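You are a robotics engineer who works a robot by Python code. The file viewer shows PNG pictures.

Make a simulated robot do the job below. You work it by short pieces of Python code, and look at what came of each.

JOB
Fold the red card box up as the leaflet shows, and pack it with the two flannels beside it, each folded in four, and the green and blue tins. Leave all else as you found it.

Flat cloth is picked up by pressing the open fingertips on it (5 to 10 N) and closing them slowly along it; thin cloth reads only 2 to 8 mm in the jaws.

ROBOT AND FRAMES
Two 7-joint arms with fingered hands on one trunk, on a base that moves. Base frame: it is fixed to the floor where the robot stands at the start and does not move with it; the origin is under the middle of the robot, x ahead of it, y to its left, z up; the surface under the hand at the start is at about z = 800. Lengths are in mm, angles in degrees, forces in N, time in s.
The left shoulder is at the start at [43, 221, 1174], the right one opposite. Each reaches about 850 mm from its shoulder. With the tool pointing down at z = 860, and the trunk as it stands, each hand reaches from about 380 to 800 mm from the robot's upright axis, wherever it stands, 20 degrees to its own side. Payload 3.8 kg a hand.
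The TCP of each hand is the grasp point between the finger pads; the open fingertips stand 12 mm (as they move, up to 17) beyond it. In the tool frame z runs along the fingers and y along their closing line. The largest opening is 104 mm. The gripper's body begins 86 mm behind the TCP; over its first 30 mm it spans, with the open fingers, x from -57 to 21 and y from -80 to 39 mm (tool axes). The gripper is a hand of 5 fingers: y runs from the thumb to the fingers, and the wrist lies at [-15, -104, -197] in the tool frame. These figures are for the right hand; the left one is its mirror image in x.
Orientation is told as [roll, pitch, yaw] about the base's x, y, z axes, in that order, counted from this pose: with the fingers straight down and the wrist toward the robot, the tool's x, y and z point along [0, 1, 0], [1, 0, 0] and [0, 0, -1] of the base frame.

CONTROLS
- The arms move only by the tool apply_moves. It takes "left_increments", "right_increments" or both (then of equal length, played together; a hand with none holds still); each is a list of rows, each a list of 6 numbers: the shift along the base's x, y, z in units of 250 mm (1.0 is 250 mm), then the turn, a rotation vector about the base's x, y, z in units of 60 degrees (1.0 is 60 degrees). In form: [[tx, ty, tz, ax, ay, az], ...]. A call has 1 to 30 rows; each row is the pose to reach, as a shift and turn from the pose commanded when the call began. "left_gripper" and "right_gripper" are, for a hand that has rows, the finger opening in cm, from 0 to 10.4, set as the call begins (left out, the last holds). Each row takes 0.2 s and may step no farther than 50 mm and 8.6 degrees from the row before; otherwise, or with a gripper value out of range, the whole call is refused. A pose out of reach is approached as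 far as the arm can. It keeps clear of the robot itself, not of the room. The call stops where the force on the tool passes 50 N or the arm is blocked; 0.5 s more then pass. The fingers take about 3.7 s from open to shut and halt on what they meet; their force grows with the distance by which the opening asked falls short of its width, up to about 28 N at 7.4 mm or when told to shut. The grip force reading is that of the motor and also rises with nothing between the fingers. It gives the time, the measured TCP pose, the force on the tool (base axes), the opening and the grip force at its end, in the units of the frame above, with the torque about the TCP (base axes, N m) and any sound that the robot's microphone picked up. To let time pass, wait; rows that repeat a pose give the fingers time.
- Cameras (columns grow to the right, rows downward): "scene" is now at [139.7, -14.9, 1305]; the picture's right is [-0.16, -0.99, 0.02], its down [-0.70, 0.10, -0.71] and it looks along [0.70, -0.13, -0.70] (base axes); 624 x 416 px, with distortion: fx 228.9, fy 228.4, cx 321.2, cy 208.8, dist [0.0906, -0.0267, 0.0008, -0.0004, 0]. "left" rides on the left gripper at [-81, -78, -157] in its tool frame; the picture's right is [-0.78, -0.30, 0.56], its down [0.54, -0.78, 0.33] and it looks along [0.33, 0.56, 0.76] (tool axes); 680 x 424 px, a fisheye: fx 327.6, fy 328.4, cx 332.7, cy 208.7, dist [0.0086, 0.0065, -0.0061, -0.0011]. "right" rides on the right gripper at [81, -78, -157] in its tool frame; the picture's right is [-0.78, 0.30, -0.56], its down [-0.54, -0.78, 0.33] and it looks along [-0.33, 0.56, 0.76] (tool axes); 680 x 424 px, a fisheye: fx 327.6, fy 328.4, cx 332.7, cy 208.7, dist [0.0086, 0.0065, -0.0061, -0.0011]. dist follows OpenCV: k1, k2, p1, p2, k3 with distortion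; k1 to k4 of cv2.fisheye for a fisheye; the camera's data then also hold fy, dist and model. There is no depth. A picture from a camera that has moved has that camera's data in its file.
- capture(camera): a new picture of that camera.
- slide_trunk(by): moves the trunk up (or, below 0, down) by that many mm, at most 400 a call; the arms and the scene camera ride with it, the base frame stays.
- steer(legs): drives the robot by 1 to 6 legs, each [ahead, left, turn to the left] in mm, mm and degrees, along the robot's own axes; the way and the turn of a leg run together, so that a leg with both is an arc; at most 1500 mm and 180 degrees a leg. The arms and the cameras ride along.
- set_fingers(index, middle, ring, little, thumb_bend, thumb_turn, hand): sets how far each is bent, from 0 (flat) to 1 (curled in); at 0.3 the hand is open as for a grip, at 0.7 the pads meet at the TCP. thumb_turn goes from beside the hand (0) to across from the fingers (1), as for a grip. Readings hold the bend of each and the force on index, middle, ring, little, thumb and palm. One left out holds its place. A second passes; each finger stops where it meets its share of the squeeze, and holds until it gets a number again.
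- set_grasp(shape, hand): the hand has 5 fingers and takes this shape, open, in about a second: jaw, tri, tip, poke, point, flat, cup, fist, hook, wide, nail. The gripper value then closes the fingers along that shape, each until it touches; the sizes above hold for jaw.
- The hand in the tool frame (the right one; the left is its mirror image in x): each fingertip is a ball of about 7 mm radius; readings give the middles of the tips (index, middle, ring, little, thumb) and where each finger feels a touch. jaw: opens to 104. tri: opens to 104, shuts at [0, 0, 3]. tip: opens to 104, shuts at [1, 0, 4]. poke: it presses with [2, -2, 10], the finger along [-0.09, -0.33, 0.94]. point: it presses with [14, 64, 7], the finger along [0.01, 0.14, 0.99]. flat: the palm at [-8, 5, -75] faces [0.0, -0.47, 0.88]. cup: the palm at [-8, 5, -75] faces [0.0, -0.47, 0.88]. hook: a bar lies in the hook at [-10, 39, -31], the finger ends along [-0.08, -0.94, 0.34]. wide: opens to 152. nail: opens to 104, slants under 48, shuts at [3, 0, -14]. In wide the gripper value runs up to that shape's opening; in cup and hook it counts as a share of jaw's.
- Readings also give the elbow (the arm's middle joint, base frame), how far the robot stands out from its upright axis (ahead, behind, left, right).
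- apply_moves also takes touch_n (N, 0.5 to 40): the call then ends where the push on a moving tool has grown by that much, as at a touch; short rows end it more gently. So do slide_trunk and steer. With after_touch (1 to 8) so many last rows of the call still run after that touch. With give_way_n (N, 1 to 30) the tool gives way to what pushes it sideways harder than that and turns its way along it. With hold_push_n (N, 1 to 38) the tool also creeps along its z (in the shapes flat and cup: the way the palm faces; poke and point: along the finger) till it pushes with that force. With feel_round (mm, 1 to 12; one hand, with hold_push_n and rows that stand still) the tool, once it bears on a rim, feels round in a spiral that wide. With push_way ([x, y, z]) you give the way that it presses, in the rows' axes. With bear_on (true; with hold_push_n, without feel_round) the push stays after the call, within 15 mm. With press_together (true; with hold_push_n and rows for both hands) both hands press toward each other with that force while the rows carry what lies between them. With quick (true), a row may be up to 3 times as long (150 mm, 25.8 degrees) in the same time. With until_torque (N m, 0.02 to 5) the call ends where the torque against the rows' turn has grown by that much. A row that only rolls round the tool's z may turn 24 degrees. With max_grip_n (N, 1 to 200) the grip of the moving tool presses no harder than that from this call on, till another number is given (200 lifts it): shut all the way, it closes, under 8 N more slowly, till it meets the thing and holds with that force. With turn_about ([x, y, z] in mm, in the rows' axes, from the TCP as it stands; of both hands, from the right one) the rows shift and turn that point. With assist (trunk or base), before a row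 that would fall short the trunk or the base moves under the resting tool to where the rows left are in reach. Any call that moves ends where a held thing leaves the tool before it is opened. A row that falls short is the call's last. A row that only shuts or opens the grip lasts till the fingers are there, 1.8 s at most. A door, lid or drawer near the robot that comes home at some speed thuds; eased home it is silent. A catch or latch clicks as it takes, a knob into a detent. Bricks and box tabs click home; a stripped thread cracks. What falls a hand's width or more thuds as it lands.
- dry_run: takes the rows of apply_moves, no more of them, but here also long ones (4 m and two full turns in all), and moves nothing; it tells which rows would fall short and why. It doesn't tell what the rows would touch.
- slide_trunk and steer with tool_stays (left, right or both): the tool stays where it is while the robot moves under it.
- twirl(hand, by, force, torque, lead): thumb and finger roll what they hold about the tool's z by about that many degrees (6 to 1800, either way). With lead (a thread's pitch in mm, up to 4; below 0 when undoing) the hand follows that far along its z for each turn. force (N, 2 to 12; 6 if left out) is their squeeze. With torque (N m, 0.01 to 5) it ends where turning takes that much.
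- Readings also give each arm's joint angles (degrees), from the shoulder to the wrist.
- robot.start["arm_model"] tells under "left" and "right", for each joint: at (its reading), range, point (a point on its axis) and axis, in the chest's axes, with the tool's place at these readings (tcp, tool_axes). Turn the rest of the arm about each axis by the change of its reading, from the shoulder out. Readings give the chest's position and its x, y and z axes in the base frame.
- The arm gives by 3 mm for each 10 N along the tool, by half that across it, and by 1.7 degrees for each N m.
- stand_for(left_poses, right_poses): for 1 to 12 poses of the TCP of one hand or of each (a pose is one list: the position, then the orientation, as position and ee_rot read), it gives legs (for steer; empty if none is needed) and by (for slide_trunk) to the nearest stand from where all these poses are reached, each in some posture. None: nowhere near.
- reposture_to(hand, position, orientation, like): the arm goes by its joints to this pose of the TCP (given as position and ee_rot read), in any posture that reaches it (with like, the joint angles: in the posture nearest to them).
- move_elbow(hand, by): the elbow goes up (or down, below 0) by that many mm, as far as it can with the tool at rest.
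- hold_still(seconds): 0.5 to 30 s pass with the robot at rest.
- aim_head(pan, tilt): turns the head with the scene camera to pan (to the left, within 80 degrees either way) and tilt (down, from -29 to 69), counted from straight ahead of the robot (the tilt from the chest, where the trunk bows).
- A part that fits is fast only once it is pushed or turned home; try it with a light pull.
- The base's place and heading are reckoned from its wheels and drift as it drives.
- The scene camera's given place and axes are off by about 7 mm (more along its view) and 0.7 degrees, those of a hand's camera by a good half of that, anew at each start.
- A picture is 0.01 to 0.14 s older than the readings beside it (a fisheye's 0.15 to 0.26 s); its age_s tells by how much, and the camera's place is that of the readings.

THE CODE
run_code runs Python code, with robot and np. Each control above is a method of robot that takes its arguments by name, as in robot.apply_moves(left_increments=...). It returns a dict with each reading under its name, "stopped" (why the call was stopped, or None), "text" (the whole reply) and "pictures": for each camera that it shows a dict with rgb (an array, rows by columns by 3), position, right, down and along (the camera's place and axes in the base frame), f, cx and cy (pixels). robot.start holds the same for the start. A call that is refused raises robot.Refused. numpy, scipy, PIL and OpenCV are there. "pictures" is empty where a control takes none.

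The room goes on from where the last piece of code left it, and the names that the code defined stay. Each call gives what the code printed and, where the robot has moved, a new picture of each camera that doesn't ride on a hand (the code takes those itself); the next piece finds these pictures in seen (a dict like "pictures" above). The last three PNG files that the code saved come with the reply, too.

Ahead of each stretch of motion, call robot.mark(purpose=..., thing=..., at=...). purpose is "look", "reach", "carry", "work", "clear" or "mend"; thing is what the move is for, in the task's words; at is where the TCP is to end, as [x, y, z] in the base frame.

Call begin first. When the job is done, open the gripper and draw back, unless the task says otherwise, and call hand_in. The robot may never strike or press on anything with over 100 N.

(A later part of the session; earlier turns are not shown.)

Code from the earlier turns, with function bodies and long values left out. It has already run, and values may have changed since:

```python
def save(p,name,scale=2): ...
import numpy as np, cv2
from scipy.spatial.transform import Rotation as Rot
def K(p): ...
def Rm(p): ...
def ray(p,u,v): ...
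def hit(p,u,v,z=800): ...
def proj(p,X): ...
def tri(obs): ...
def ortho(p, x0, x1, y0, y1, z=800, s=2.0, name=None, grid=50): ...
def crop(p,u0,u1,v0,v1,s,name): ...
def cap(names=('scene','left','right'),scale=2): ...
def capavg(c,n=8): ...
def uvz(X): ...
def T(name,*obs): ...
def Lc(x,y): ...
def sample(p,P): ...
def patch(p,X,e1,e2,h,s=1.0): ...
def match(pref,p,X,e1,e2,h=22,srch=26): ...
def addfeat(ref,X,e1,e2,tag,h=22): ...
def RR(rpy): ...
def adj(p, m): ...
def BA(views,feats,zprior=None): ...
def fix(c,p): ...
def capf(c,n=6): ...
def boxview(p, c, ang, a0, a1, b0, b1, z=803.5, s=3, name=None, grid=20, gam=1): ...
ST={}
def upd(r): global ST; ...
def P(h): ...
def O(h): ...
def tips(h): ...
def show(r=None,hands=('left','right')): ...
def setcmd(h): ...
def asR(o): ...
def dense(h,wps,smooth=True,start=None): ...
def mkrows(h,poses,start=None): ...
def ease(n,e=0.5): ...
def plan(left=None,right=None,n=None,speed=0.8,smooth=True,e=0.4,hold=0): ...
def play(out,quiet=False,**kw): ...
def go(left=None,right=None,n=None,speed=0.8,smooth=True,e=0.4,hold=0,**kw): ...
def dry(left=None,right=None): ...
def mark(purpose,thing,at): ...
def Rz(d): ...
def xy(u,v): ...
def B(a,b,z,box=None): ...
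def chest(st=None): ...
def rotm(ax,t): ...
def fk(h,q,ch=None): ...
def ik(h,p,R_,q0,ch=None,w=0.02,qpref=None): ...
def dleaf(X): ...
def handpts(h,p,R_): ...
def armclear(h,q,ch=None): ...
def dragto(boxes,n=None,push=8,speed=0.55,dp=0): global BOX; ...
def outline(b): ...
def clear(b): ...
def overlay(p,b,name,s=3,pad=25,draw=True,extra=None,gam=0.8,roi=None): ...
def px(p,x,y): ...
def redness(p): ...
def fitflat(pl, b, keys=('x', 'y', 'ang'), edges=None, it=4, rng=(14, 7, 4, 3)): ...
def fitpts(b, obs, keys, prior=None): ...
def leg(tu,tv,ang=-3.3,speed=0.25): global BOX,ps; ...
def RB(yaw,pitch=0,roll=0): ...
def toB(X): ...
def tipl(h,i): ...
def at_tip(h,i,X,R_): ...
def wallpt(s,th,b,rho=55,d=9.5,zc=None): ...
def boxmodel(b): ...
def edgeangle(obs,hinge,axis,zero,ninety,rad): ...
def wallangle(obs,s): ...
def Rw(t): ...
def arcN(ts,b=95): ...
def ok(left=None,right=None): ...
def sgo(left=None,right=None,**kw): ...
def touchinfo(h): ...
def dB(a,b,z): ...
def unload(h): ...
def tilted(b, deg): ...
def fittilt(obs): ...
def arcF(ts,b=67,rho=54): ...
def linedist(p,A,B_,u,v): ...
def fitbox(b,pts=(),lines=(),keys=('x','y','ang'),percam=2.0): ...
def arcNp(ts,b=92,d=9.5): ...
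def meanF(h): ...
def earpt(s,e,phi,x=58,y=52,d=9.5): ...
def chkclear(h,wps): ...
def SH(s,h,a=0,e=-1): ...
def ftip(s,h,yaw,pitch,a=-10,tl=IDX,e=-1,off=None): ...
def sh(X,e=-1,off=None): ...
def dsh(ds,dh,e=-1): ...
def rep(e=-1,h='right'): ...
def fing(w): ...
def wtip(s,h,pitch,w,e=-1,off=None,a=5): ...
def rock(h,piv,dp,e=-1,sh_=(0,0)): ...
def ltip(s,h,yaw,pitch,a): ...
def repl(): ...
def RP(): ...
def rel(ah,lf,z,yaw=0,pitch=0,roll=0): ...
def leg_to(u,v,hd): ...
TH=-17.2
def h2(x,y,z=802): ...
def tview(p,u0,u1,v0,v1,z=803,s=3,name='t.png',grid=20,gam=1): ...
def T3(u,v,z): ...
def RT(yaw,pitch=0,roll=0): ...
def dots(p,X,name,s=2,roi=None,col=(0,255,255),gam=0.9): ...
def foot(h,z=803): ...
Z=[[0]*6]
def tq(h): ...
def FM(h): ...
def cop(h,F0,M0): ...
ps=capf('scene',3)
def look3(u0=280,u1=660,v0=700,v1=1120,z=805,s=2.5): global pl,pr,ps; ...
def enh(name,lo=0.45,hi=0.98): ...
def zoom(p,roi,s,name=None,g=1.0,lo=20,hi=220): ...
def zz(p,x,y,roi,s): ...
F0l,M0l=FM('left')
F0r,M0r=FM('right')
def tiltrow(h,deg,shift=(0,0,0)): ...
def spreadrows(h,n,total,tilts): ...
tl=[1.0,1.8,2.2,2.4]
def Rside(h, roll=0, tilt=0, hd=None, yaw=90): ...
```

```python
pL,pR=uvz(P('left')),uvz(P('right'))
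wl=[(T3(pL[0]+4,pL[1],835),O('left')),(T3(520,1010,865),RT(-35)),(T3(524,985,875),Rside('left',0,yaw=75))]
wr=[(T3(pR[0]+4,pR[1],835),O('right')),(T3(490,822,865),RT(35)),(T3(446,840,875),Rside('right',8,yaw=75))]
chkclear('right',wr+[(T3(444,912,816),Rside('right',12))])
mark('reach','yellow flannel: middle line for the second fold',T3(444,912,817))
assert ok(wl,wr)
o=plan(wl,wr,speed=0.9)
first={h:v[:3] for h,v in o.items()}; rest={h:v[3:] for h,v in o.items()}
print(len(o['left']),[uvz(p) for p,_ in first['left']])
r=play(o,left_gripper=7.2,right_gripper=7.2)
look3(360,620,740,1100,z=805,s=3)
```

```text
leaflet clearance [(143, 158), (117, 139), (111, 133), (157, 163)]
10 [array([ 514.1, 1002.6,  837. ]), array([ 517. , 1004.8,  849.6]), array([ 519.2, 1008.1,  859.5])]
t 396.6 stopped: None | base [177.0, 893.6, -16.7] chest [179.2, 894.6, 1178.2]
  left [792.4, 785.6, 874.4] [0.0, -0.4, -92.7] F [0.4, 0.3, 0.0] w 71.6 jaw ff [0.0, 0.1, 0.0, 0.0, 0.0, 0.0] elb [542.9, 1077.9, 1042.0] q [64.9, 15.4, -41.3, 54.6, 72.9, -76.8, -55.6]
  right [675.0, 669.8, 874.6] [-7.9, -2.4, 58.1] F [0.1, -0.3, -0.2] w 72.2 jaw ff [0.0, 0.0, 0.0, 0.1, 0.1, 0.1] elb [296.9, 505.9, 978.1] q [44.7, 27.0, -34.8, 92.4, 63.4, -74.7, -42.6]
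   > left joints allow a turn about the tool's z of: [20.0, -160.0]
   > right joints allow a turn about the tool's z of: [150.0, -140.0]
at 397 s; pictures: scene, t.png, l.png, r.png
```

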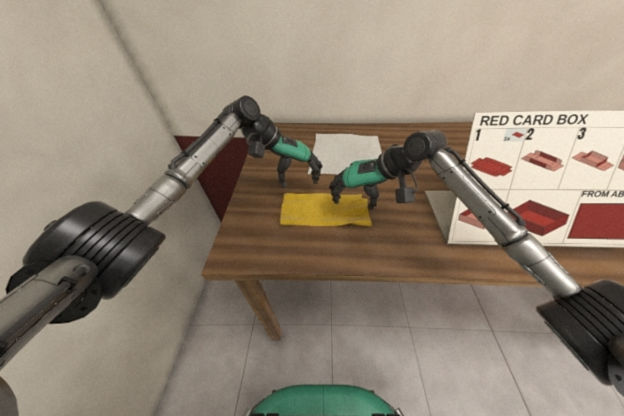

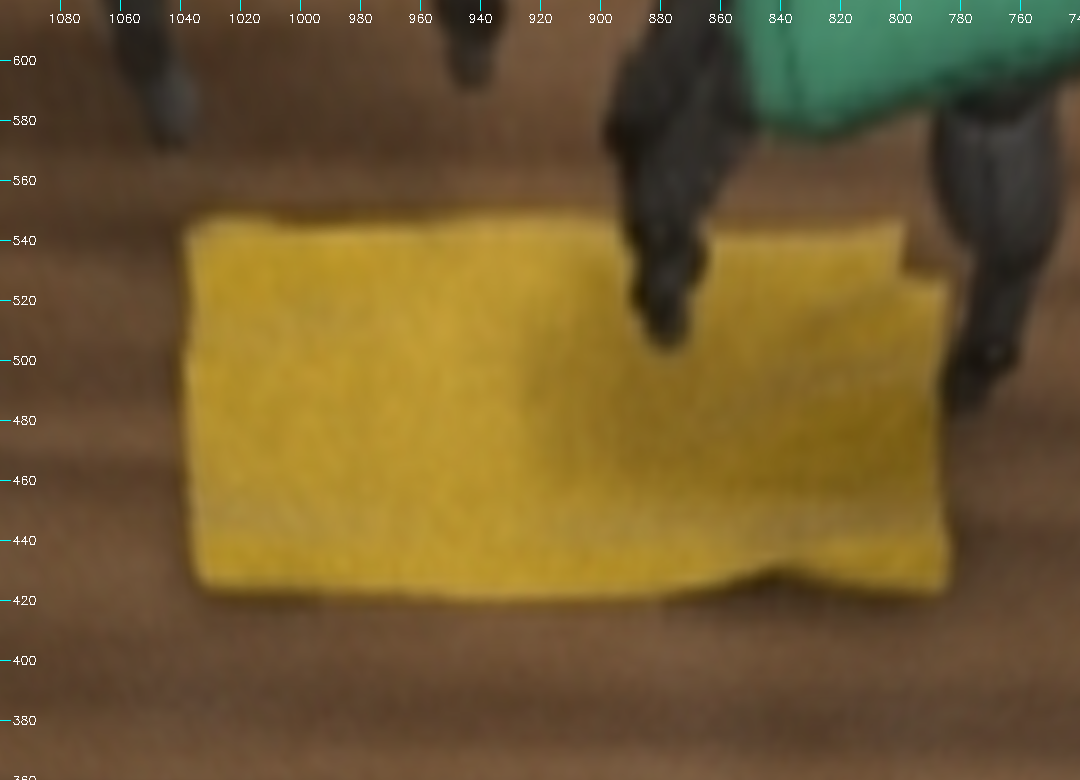

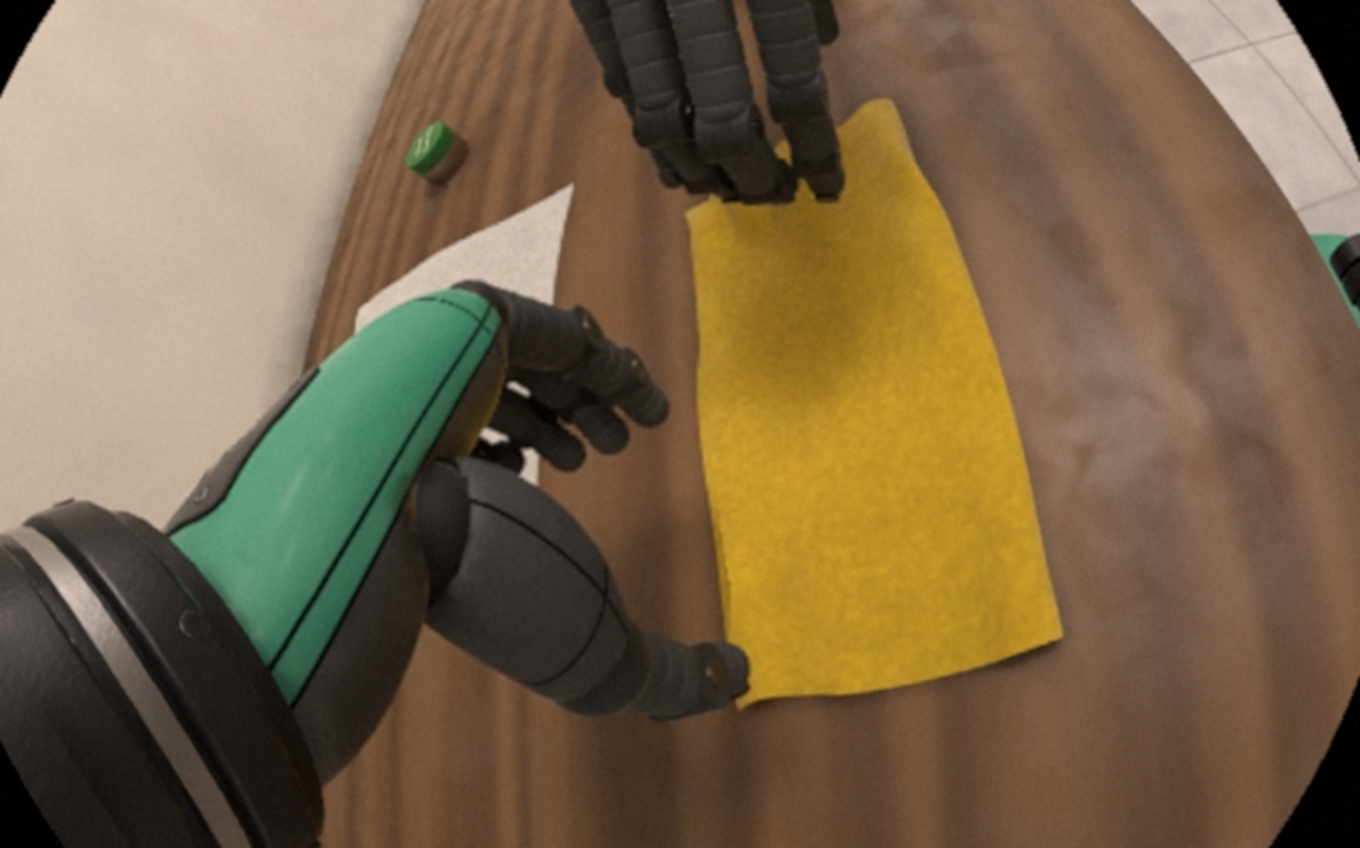

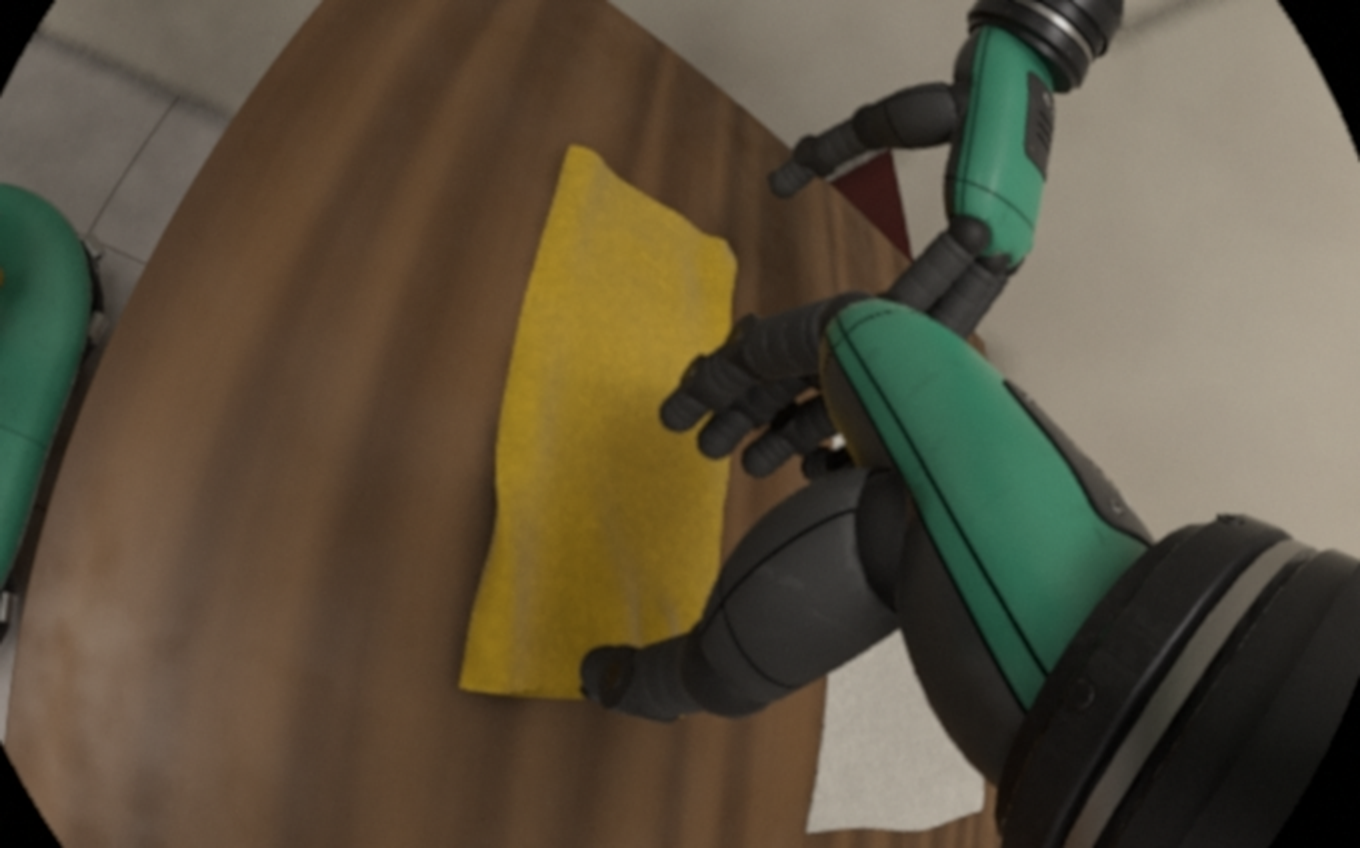

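```python
RN=Rside('right',12,-0.7,yaw=91); RF=Rside('left',0,-0.5,yaw=87)
wl=[(T3(529,935,858),RF),(T3(527,911,832),RF)]
wr=[(T3(434,888,858),RN),(T3(438,911,832),RN)]
r=sgo(left=wl,right=wr,n=7,left_gripper=4.5,right_gripper=4.5)
look3(360,620,740,1100,z=805,s=3)
zoom(ps,(230,430,90,250),5,'s.png',g=0.7,lo=0,hi=230)
for h in('left','right'): print(np.array([uvz(t) for t in tips(h)]))
```

```text
t 398.5 stopped: None | base [177.0, 893.6, -16.7] chest [179.3, 894.7, 1178.2]
  left [773.7, 714.8, 831.5] [0.1, -0.9, -104.4] F [0.5, 0.3, 0.1] w 45.4 jaw ff [0.0, 0.0, 0.1, 0.0, 0.0, 0.0] elb [536.0, 983.0, 1082.0] q [73.8, -2.9, -42.2, 22.1, 74.5, -73.6, -77.6]
  right [688.9, 740.0, 831.4] [-11.8, -0.6, 74.3] F [-0.2, -0.1, -0.1] w 45.0 jaw ff [0.1, 0.1, 0.0, 0.1, 0.0, 0.1] elb [326.1, 544.1, 973.0] q [47.2, 18.3, -42.5, 83.1, 63.4, -72.2, -57.9]
   > left joints allow a turn about the tool's z of: [0.0, -90.0]
   > right joints allow a turn about the tool's z of: [120.0, -100.0]
[[523.7 882.2 828.2]
 [540.7 883.  828. ]
 [555.6 881.7 831.7]
 [572.2 882.2 843.8]
 [526.2 940.9 828.9]]
[[433.9 939.5 826.5]
 [449.7 940.4 830.2]
 [465.4 941.4 837.4]
 [477.1 943.2 852.7]
 [440.4 880.5 828.1]]
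at 398 s; pictures: scene, l.png, r.png, s.png
```

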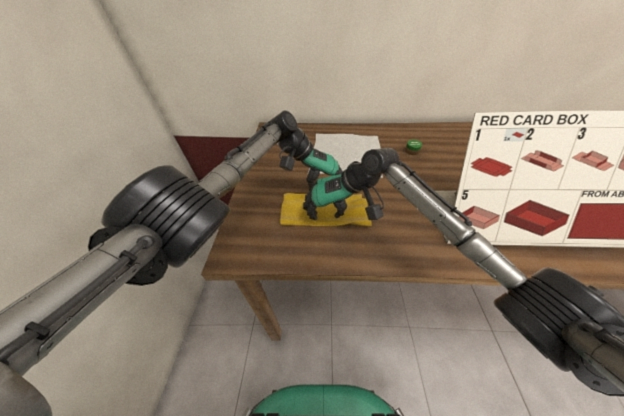

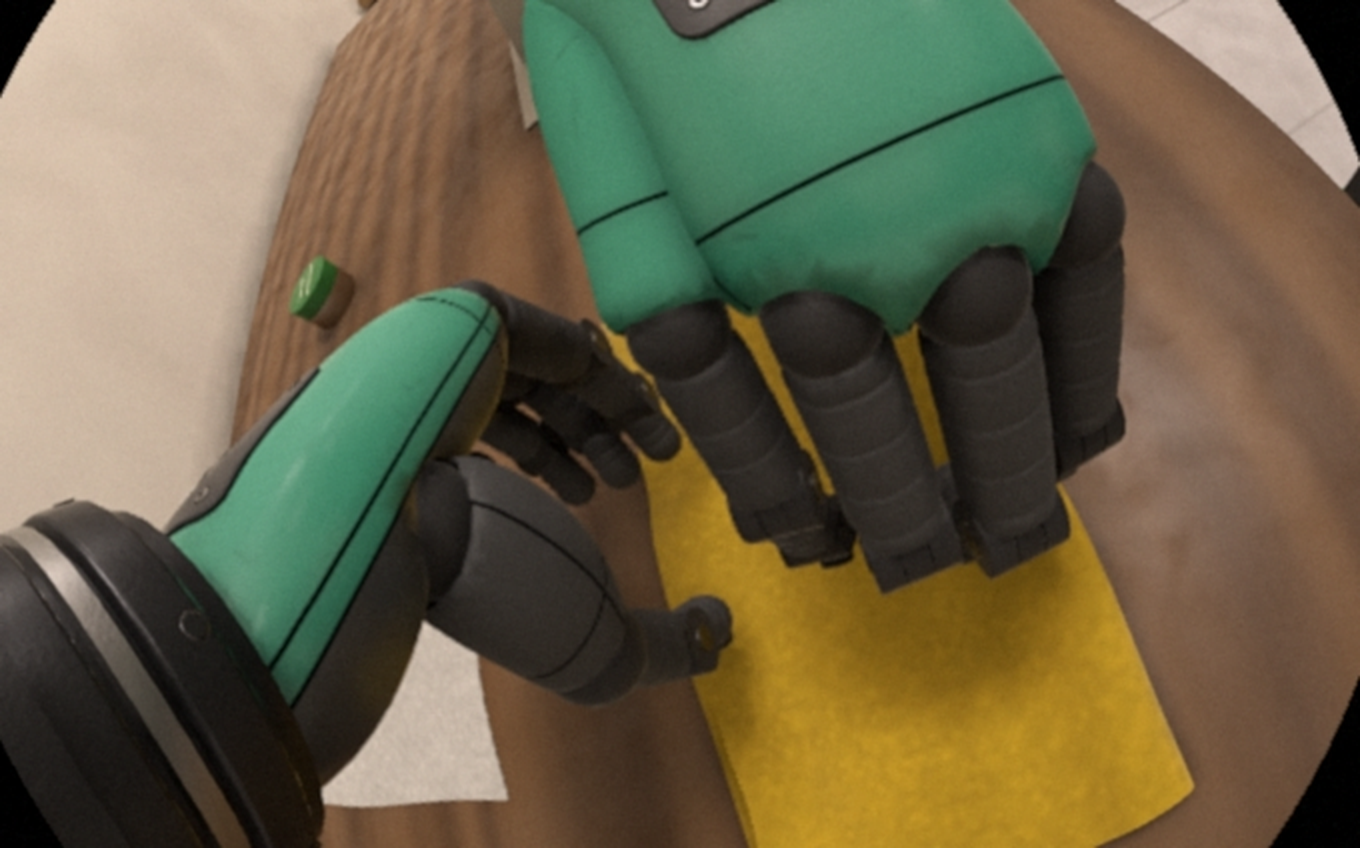

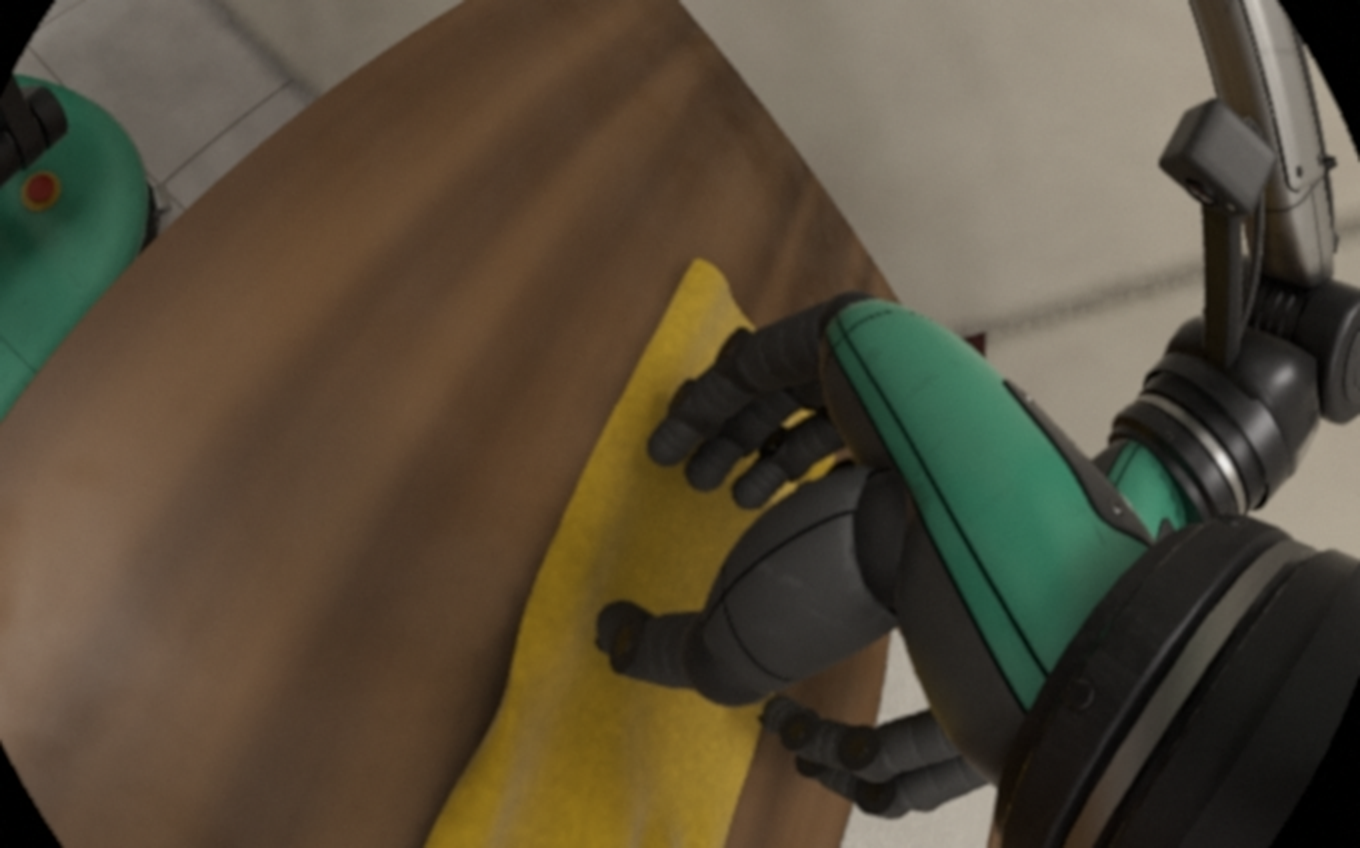

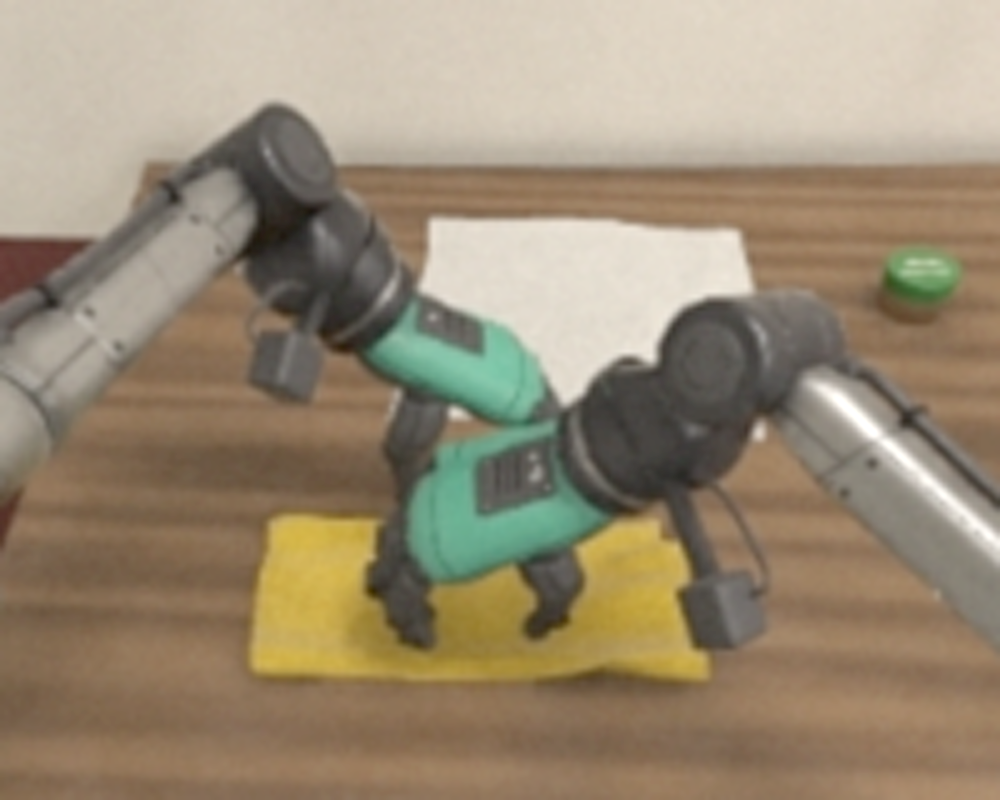

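```python
RF=Rside('left',3,-0.6,yaw=87)
r=sgo(left=[(T3(523,911,819.5),RF)],right=[(T3(440,911,820),RN)],n=3,quiet=True)
F0l,M0l=FM('left'); F0r,M0r=FM('right'); print(F0l,F0r)
r=upd(robot.apply_moves(left_increments=Z*5,right_increments=Z*5,hold_push_n=8)); setcmd('left'); setcmd('right'); show()
print(cop('left',F0l,M0l),cop('right',F0r,M0r))
for h in('left','right'): print(np.array([uvz(t) for t in tips(h)]))
```

```text
[ 0.4  0.3 -0.1] [ 0.  -0.3 -0.2]
t 401.1 stopped: None | base [177.0, 893.6, -16.7] chest [177.6, 895.0, 1178.0]
  left [768.9, 714.2, 815.6] [3.3, -0.8, -104.4] F [-0.1, 1.0, 8.6] w 45.7 jaw ff [0.0, 0.0, 0.0, 0.1, 0.0, 0.1] elb [534.2, 1005.0, 1056.0] q [68.8, 1.6, -47.1, 32.8, 76.4, -69.8, -74.5]
  right [691.1, 739.7, 818.4] [-12.0, -1.3, 74.3] F [-1.4, -1.3, 7.2] w 44.6 jaw ff [6.9, 0.1, 0.0, 0.1, 0.0, 0.0] elb [325.0, 547.1, 970.0] q [46.6, 17.7, -42.6, 80.7, 63.8, -70.4, -60.1]
   > left_mean force: [0.13, 0.79, 5.88]
   > right_mean force: [-0.89, -0.49, 6.4]
   > right_touch: [[10.0, 30.4, 12.3], -, -, -, -]
   > left joints allow a turn about the tool's z of: [0.0, -90.0]
   > right joints allow a turn about the tool's z of: [120.0, -90.0]
(array([-0.2, -0.4, -8.7]), np.float64(-7.2), np.float64(-33.0)) (array([-0.5, -1.2, -7.5]), np.float64(12.3), np.float64(28.1))
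[[519.5 880.3 812. ]
 [536.5 881.  812.7]
 [552.  880.9 817. ]
 [567.1 880.2 830.2]
 [521.6 940.7 811.4]]
[[436.1 940.  813.9]
 [451.9 940.8 817.6]
 [467.5 941.6 824.9]
 [479.2 943.3 840.2]
 [442.7 879.9 814.4]]
at 401 s; pictures: scene
```

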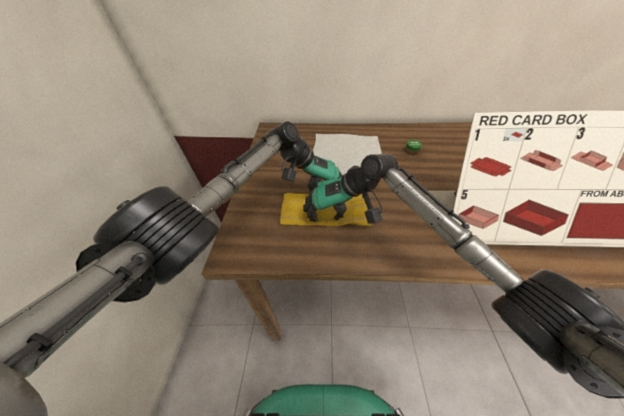

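```python
def rowsto(h,R_,shift=(0,0,0),n=3,hold=2):
    rv=Rot.from_matrix(R_@O(h).T).as_rotvec()*180/np.pi/60; s=np.array(shift)/250
    return [[*(s*(i+1)/n),*(rv*(i+1)/n)] for i in range(n)]+[[*s,*rv]]*hold
RN=Rside('right',4,0.1,yaw=92); RF=Rside('left',0.5,0.3,yaw=87)
du=Rz(TH)@np.array([1.,0,0])
r=upd(robot.apply_moves(left_increments=rowsto('left',RF,2*du),right_increments=rowsto('right',RN,-0.5*du),hold_push_n=8)); setcmd('left'); setcmd('right'); show()
print(cop('left',F0l,M0l),cop('right',F0r,M0r))
for h in('left','right'): print(np.array([uvz(t) for t in tips(h)]))
look3(360,620,740,1100,z=805,s=3)
zoom(ps,(230,430,90,250),5,'s.png',g=0.7,lo=0,hi=230);
```

```text
t 402.4 stopped: None | base [177.0, 893.6, -16.7] chest [177.9, 895.0, 1178.0]
  left [770.9, 713.7, 815.0] [0.6, -0.3, -104.4] F [-0.6, 1.1, 7.7] w 43.6 jaw ff [0.0, 0.0, 0.0, 0.0, 0.0, 0.1] elb [533.0, 970.9, 1087.1] q [75.0, -4.9, -45.8, 16.0, 78.1, -70.7, -81.0]
  right [691.6, 739.4, 818.8] [-4.4, 0.2, 74.4] F [1.2, -2.2, 8.1] w 44.8 jaw ff [2.1, 0.0, 0.1, 0.0, 0.0, 0.0] elb [347.0, 558.9, 983.9] q [51.0, 14.3, -42.8, 72.5, 66.8, -76.3, -59.4]
   > left_mean force: [-1.04, 1.27, 7.82]
   > right_mean force: [1.22, -2.08, 8.01]
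   > right_touch: [[9.5, 30.1, 11.8], -, -, -, -]
   > left joints allow a turn about the tool's z of: [0.0, 0.0]
   > right joints allow a turn about the tool's z of: [150.0, -50.0]
(array([-1.1, -0.5, -7.8]), np.float64(0.6), np.float64(2.2)) (array([-2.3, -1.5, -8.1]), np.float64(4.7), np.float64(25.0))
[[521.3 880.4 811.4]
 [538.4 881.1 811.3]
 [554.1 881.  814.8]
 [569.7 880.2 827.3]
 [524.2 939.9 812. ]]
[[435.6 939.6 814. ]
 [452.2 940.6 815.7]
 [468.6 941.7 820.9]
 [482.1 943.8 834.5]
 [442.8 879.6 815.6]]
at 402 s; pictures: scene, l.png, r.png, s.png
```

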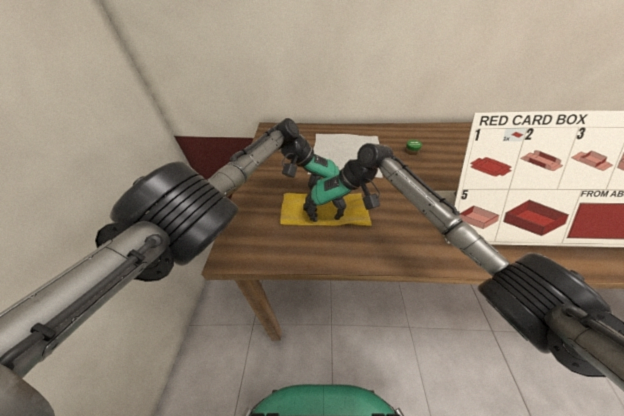

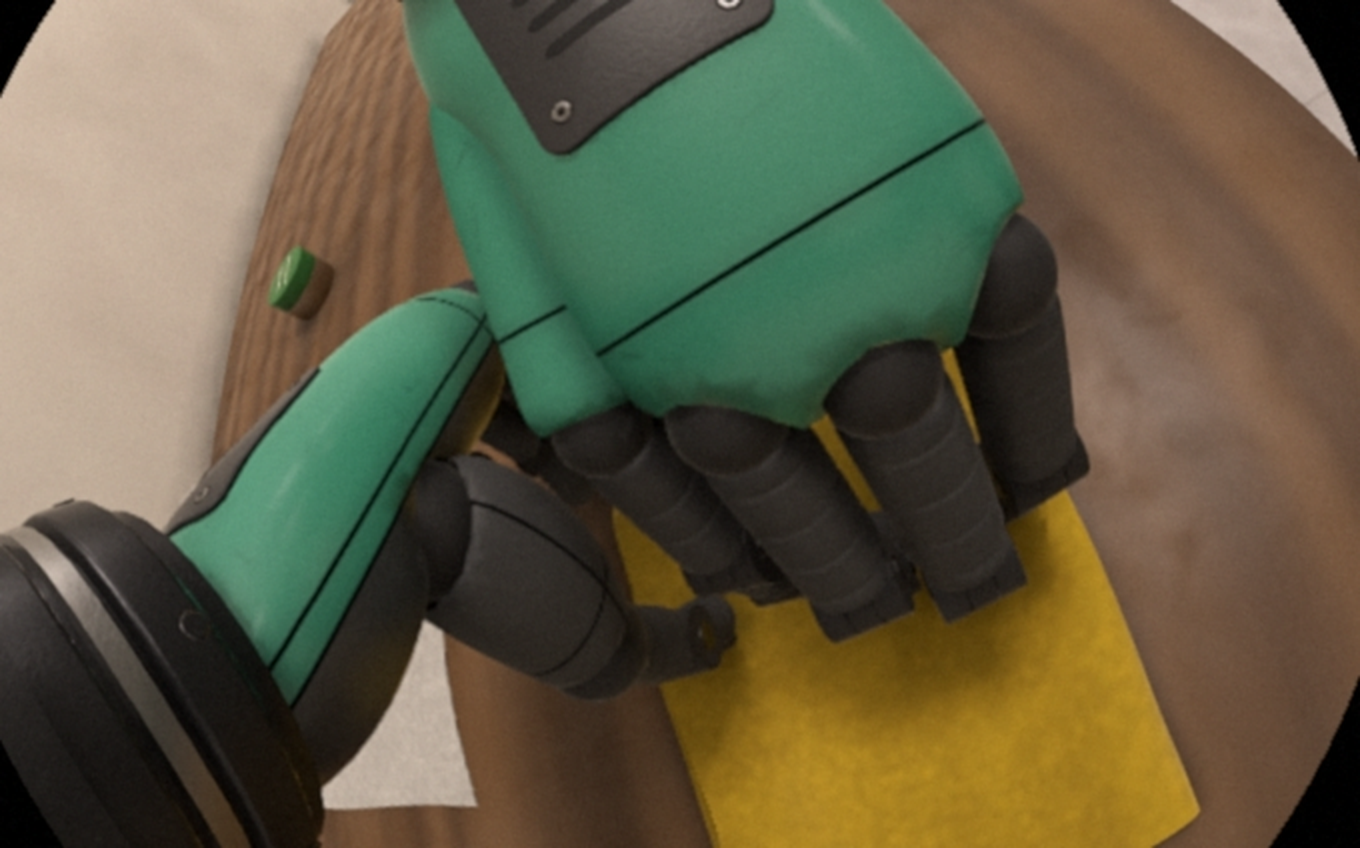

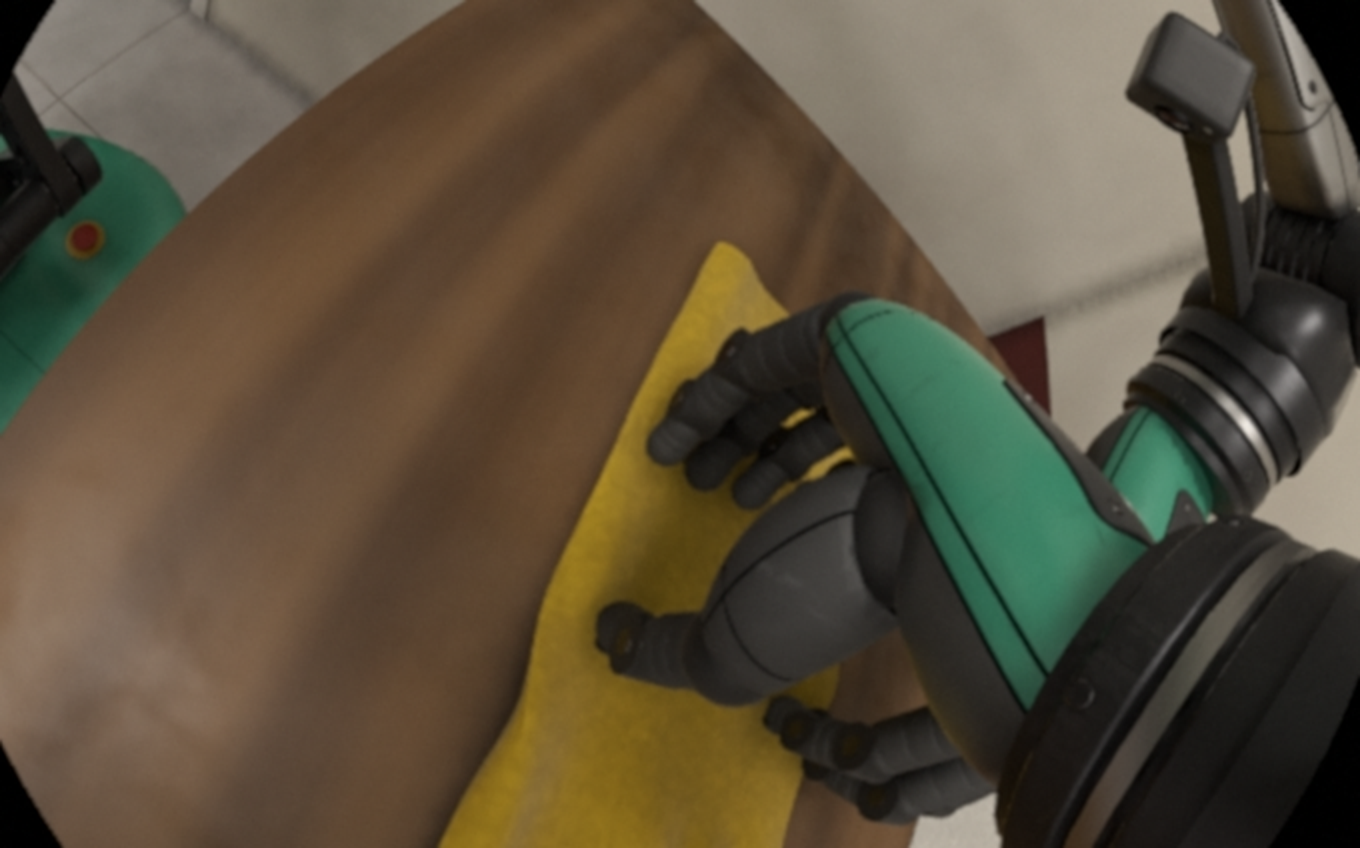

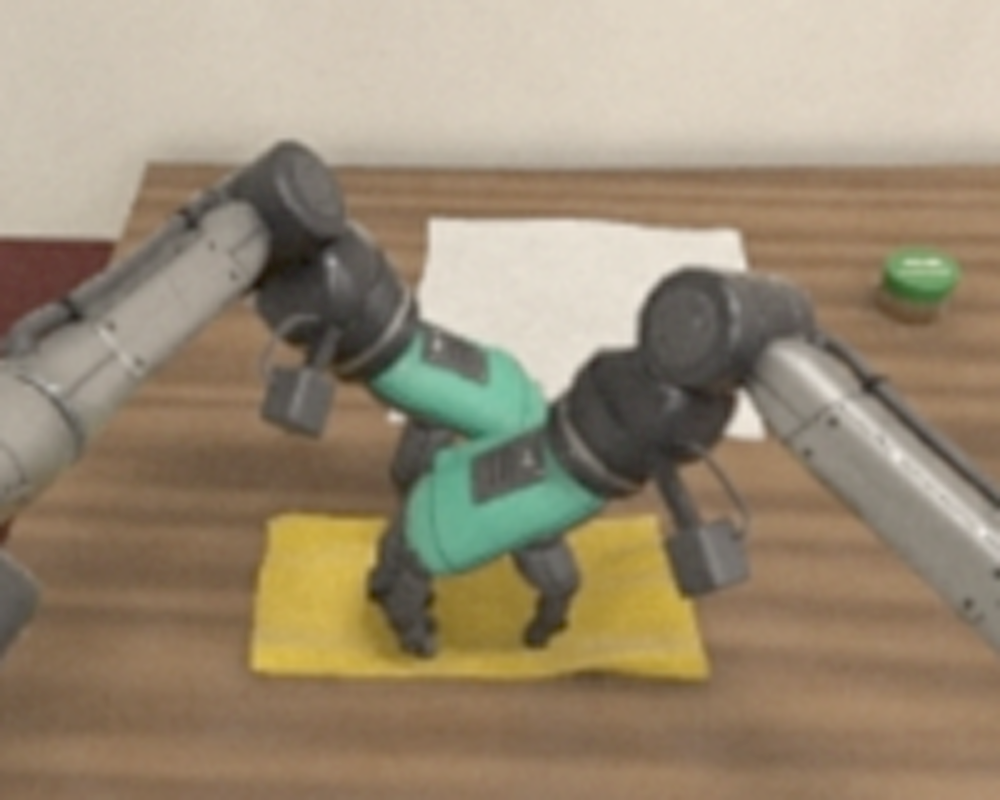

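```python
r=upd(robot.apply_moves(right_increments=[tiltrow('right',-0.5)]+[tiltrow('right',-1.0)]*3,hold_push_n=8)); setcmd('right'); show()
print(cop('left',F0l,M0l),cop('right',F0r,M0r))
for h in('right',): print(np.array([uvz(t) for t in tips(h)]))
```

```text
t 403.5 stopped: None | base [177.0, 893.6, -16.7] chest [178.1, 894.9, 1178.0]
  left [771.2, 713.6, 814.6] [0.7, -0.5, -104.4] F [-0.2, 1.1, 7.5] w 45.4 jaw ff [0.1, 0.0, 0.0, 0.0, 0.1, 0.0] elb [533.1, 972.1, 1087.0] q [75.0, -4.9, -45.6, 16.0, 78.2, -70.6, -81.2]
  right [691.8, 739.3, 818.7] [-4.3, -0.4, 74.7] F [1.5, -2.2, 7.6] w 44.8 jaw ff [1.8, 0.0, 0.0, 0.0, 0.0, 0.0] elb [347.0, 558.9, 983.9] q [51.0, 14.3, -42.5, 72.1, 67.4, -76.4, -60.2]
   > left_mean force: [-0.1, 1.26, 6.94]
   > right_mean force: [1.45, -2.29, 7.79]
   > right_touch: [[10.2, 31.0, 12.5], -, -, -, -]
   > right joints allow a turn about the tool's z of: [150.0, -50.0]
(array([-0.7, -0.6, -7.6]), np.float64(3.9), np.float64(12.2)) (array([-2.5, -1.4, -7.6]), np.float64(8.0), np.float64(27.2))
[[435.6 939.5 814.2]
 [452.2 940.7 815.9]
 [468.6 941.8 821.1]
 [482.2 943.8 834.6]
 [443.2 879.6 815.2]]
at 404 s; pictures: scene
```

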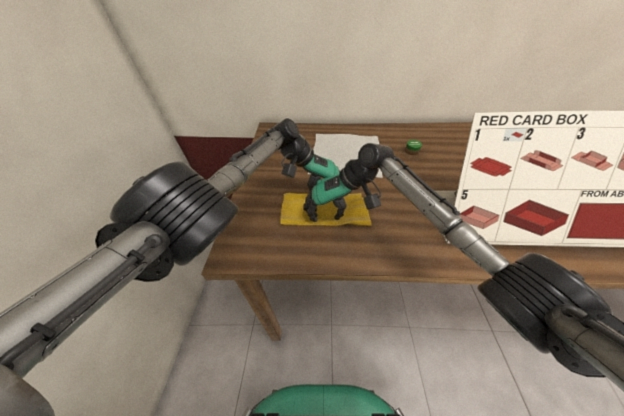

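```python
r=upd(robot.apply_moves(right_increments=[tiltrow('right',-0.8)]+[tiltrow('right',-1.6)]*3,hold_push_n=8)); setcmd('right'); show(r,('right',))
print(cop('left',F0l,M0l),cop('right',F0r,M0r))
for h in('right',): print(np.array([uvz(t) for t in tips(h)]))
```

```text
t 404.9 stopped: None | base [177.0, 893.6, -16.7] chest [177.4, 895.1, 1178.7]
  right [691.3, 739.7, 818.5] [-4.5, -1.7, 75.0] F [-0.3, -1.3, 9.5] w 44.3 jaw ff [0.3, 0.1, 0.1, 0.1, 0.0, 0.0] elb [343.9, 558.2, 981.9] q [50.3, 14.5, -41.8, 72.1, 68.4, -75.8, -61.4]
   > left_mean force: [0.5, 0.98, 7.2]
   > right_mean force: [-0.01, -1.4, 8.66]
   > right_touch: [[10.5, 32.9, 13.7], -, -, -, -]
   > right joints allow a turn about the tool's z of: [150.0, -50.0]
(array([ 0.6, -0.8, -7.6]), np.float64(-1.1), np.float64(16.2)) (array([-0.7, -0.8, -9.7]), np.float64(6.8), np.float64(-12.6))
[[435.7 942.  814.4]
 [451.5 941.  816.4]
 [467.9 942.1 821.6]
 [481.4 943.9 835.3]
 [442.8 880.  814.3]]
at 405 s; pictures: scene
```

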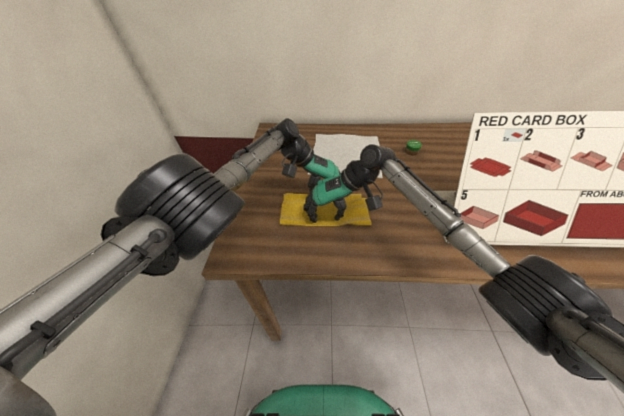

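```python
mark('work','yellow flannel: pinch the middle line',P('right'))
r=upd(robot.apply_moves(left_increments=[tiltrow('left',-0.2)]*8,right_increments=[tiltrow('right',0.4)]*8,left_gripper=0,right_gripper=0,hold_push_n=8)); setcmd('left'); setcmd('right'); show()
print(cop('left',F0l,M0l),cop('right',F0r,M0r),ST['left_fingertips'],ST['right_fingertips'])
look3(360,620,740,1100,z=805,s=3)
zoom(ps,(230,430,90,250),5,'s.png',g=0.7,lo=0,hi=230);
```

```text
t 407.0 stopped: None | base [177.0, 893.6, -16.7] chest [177.2, 895.2, 1178.7]
  left [770.3, 713.2, 815.3] [0.6, -0.2, -104.4] F [-2.9, -0.1, 9.2] w 0.0 jaw ff [0.1, 0.1, 0.1, 0.0, 0.0, 0.0] elb [529.9, 960.9, 1098.1] q [76.9, -7.1, -44.9, 10.6, 78.2, -70.2, -83.6]
  right [691.8, 740.7, 818.9] [-4.4, -1.5, 75.1] F [3.5, 0.4, 8.5] w 0.0 jaw ff [0.0, 0.0, 0.0, 0.1, 0.0, 0.0] elb [346.0, 559.0, 982.9] q [50.6, 14.2, -42.0, 71.8, 68.3, -75.9, -61.4]
   > left_mean force: [-0.26, -0.07, 8.08]
   > right_mean force: [0.97, 1.14, 7.95]
   > left joints allow a turn about the tool's z of: [0.0, 0.0]
   > right joints allow a turn about the tool's z of: [150.0, -50.0]
(array([-3. ,  1.2, -9.3]), np.float64(3.2), np.float64(-15.8)) (array([-3.9,  1.8, -8.4]), np.float64(4.5), np.float64(0.1)) [[-6.3, 3.4, 4.1], [11.5, 2.6, 3.3], [26.6, -1.2, -0.4], [42.9, 2.1, -11.9], [-0.3, -14.3, 3.9]] [[7.4, 2.2, 4.6], [-11.7, 3.9, 4.1], [-27.3, 1.0, 0.6], [-41.4, 2.0, -12.0], [-0.3, -11.9, 2.8]]
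at 407 s; pictures: scene, l.png, r.png, s.png
```

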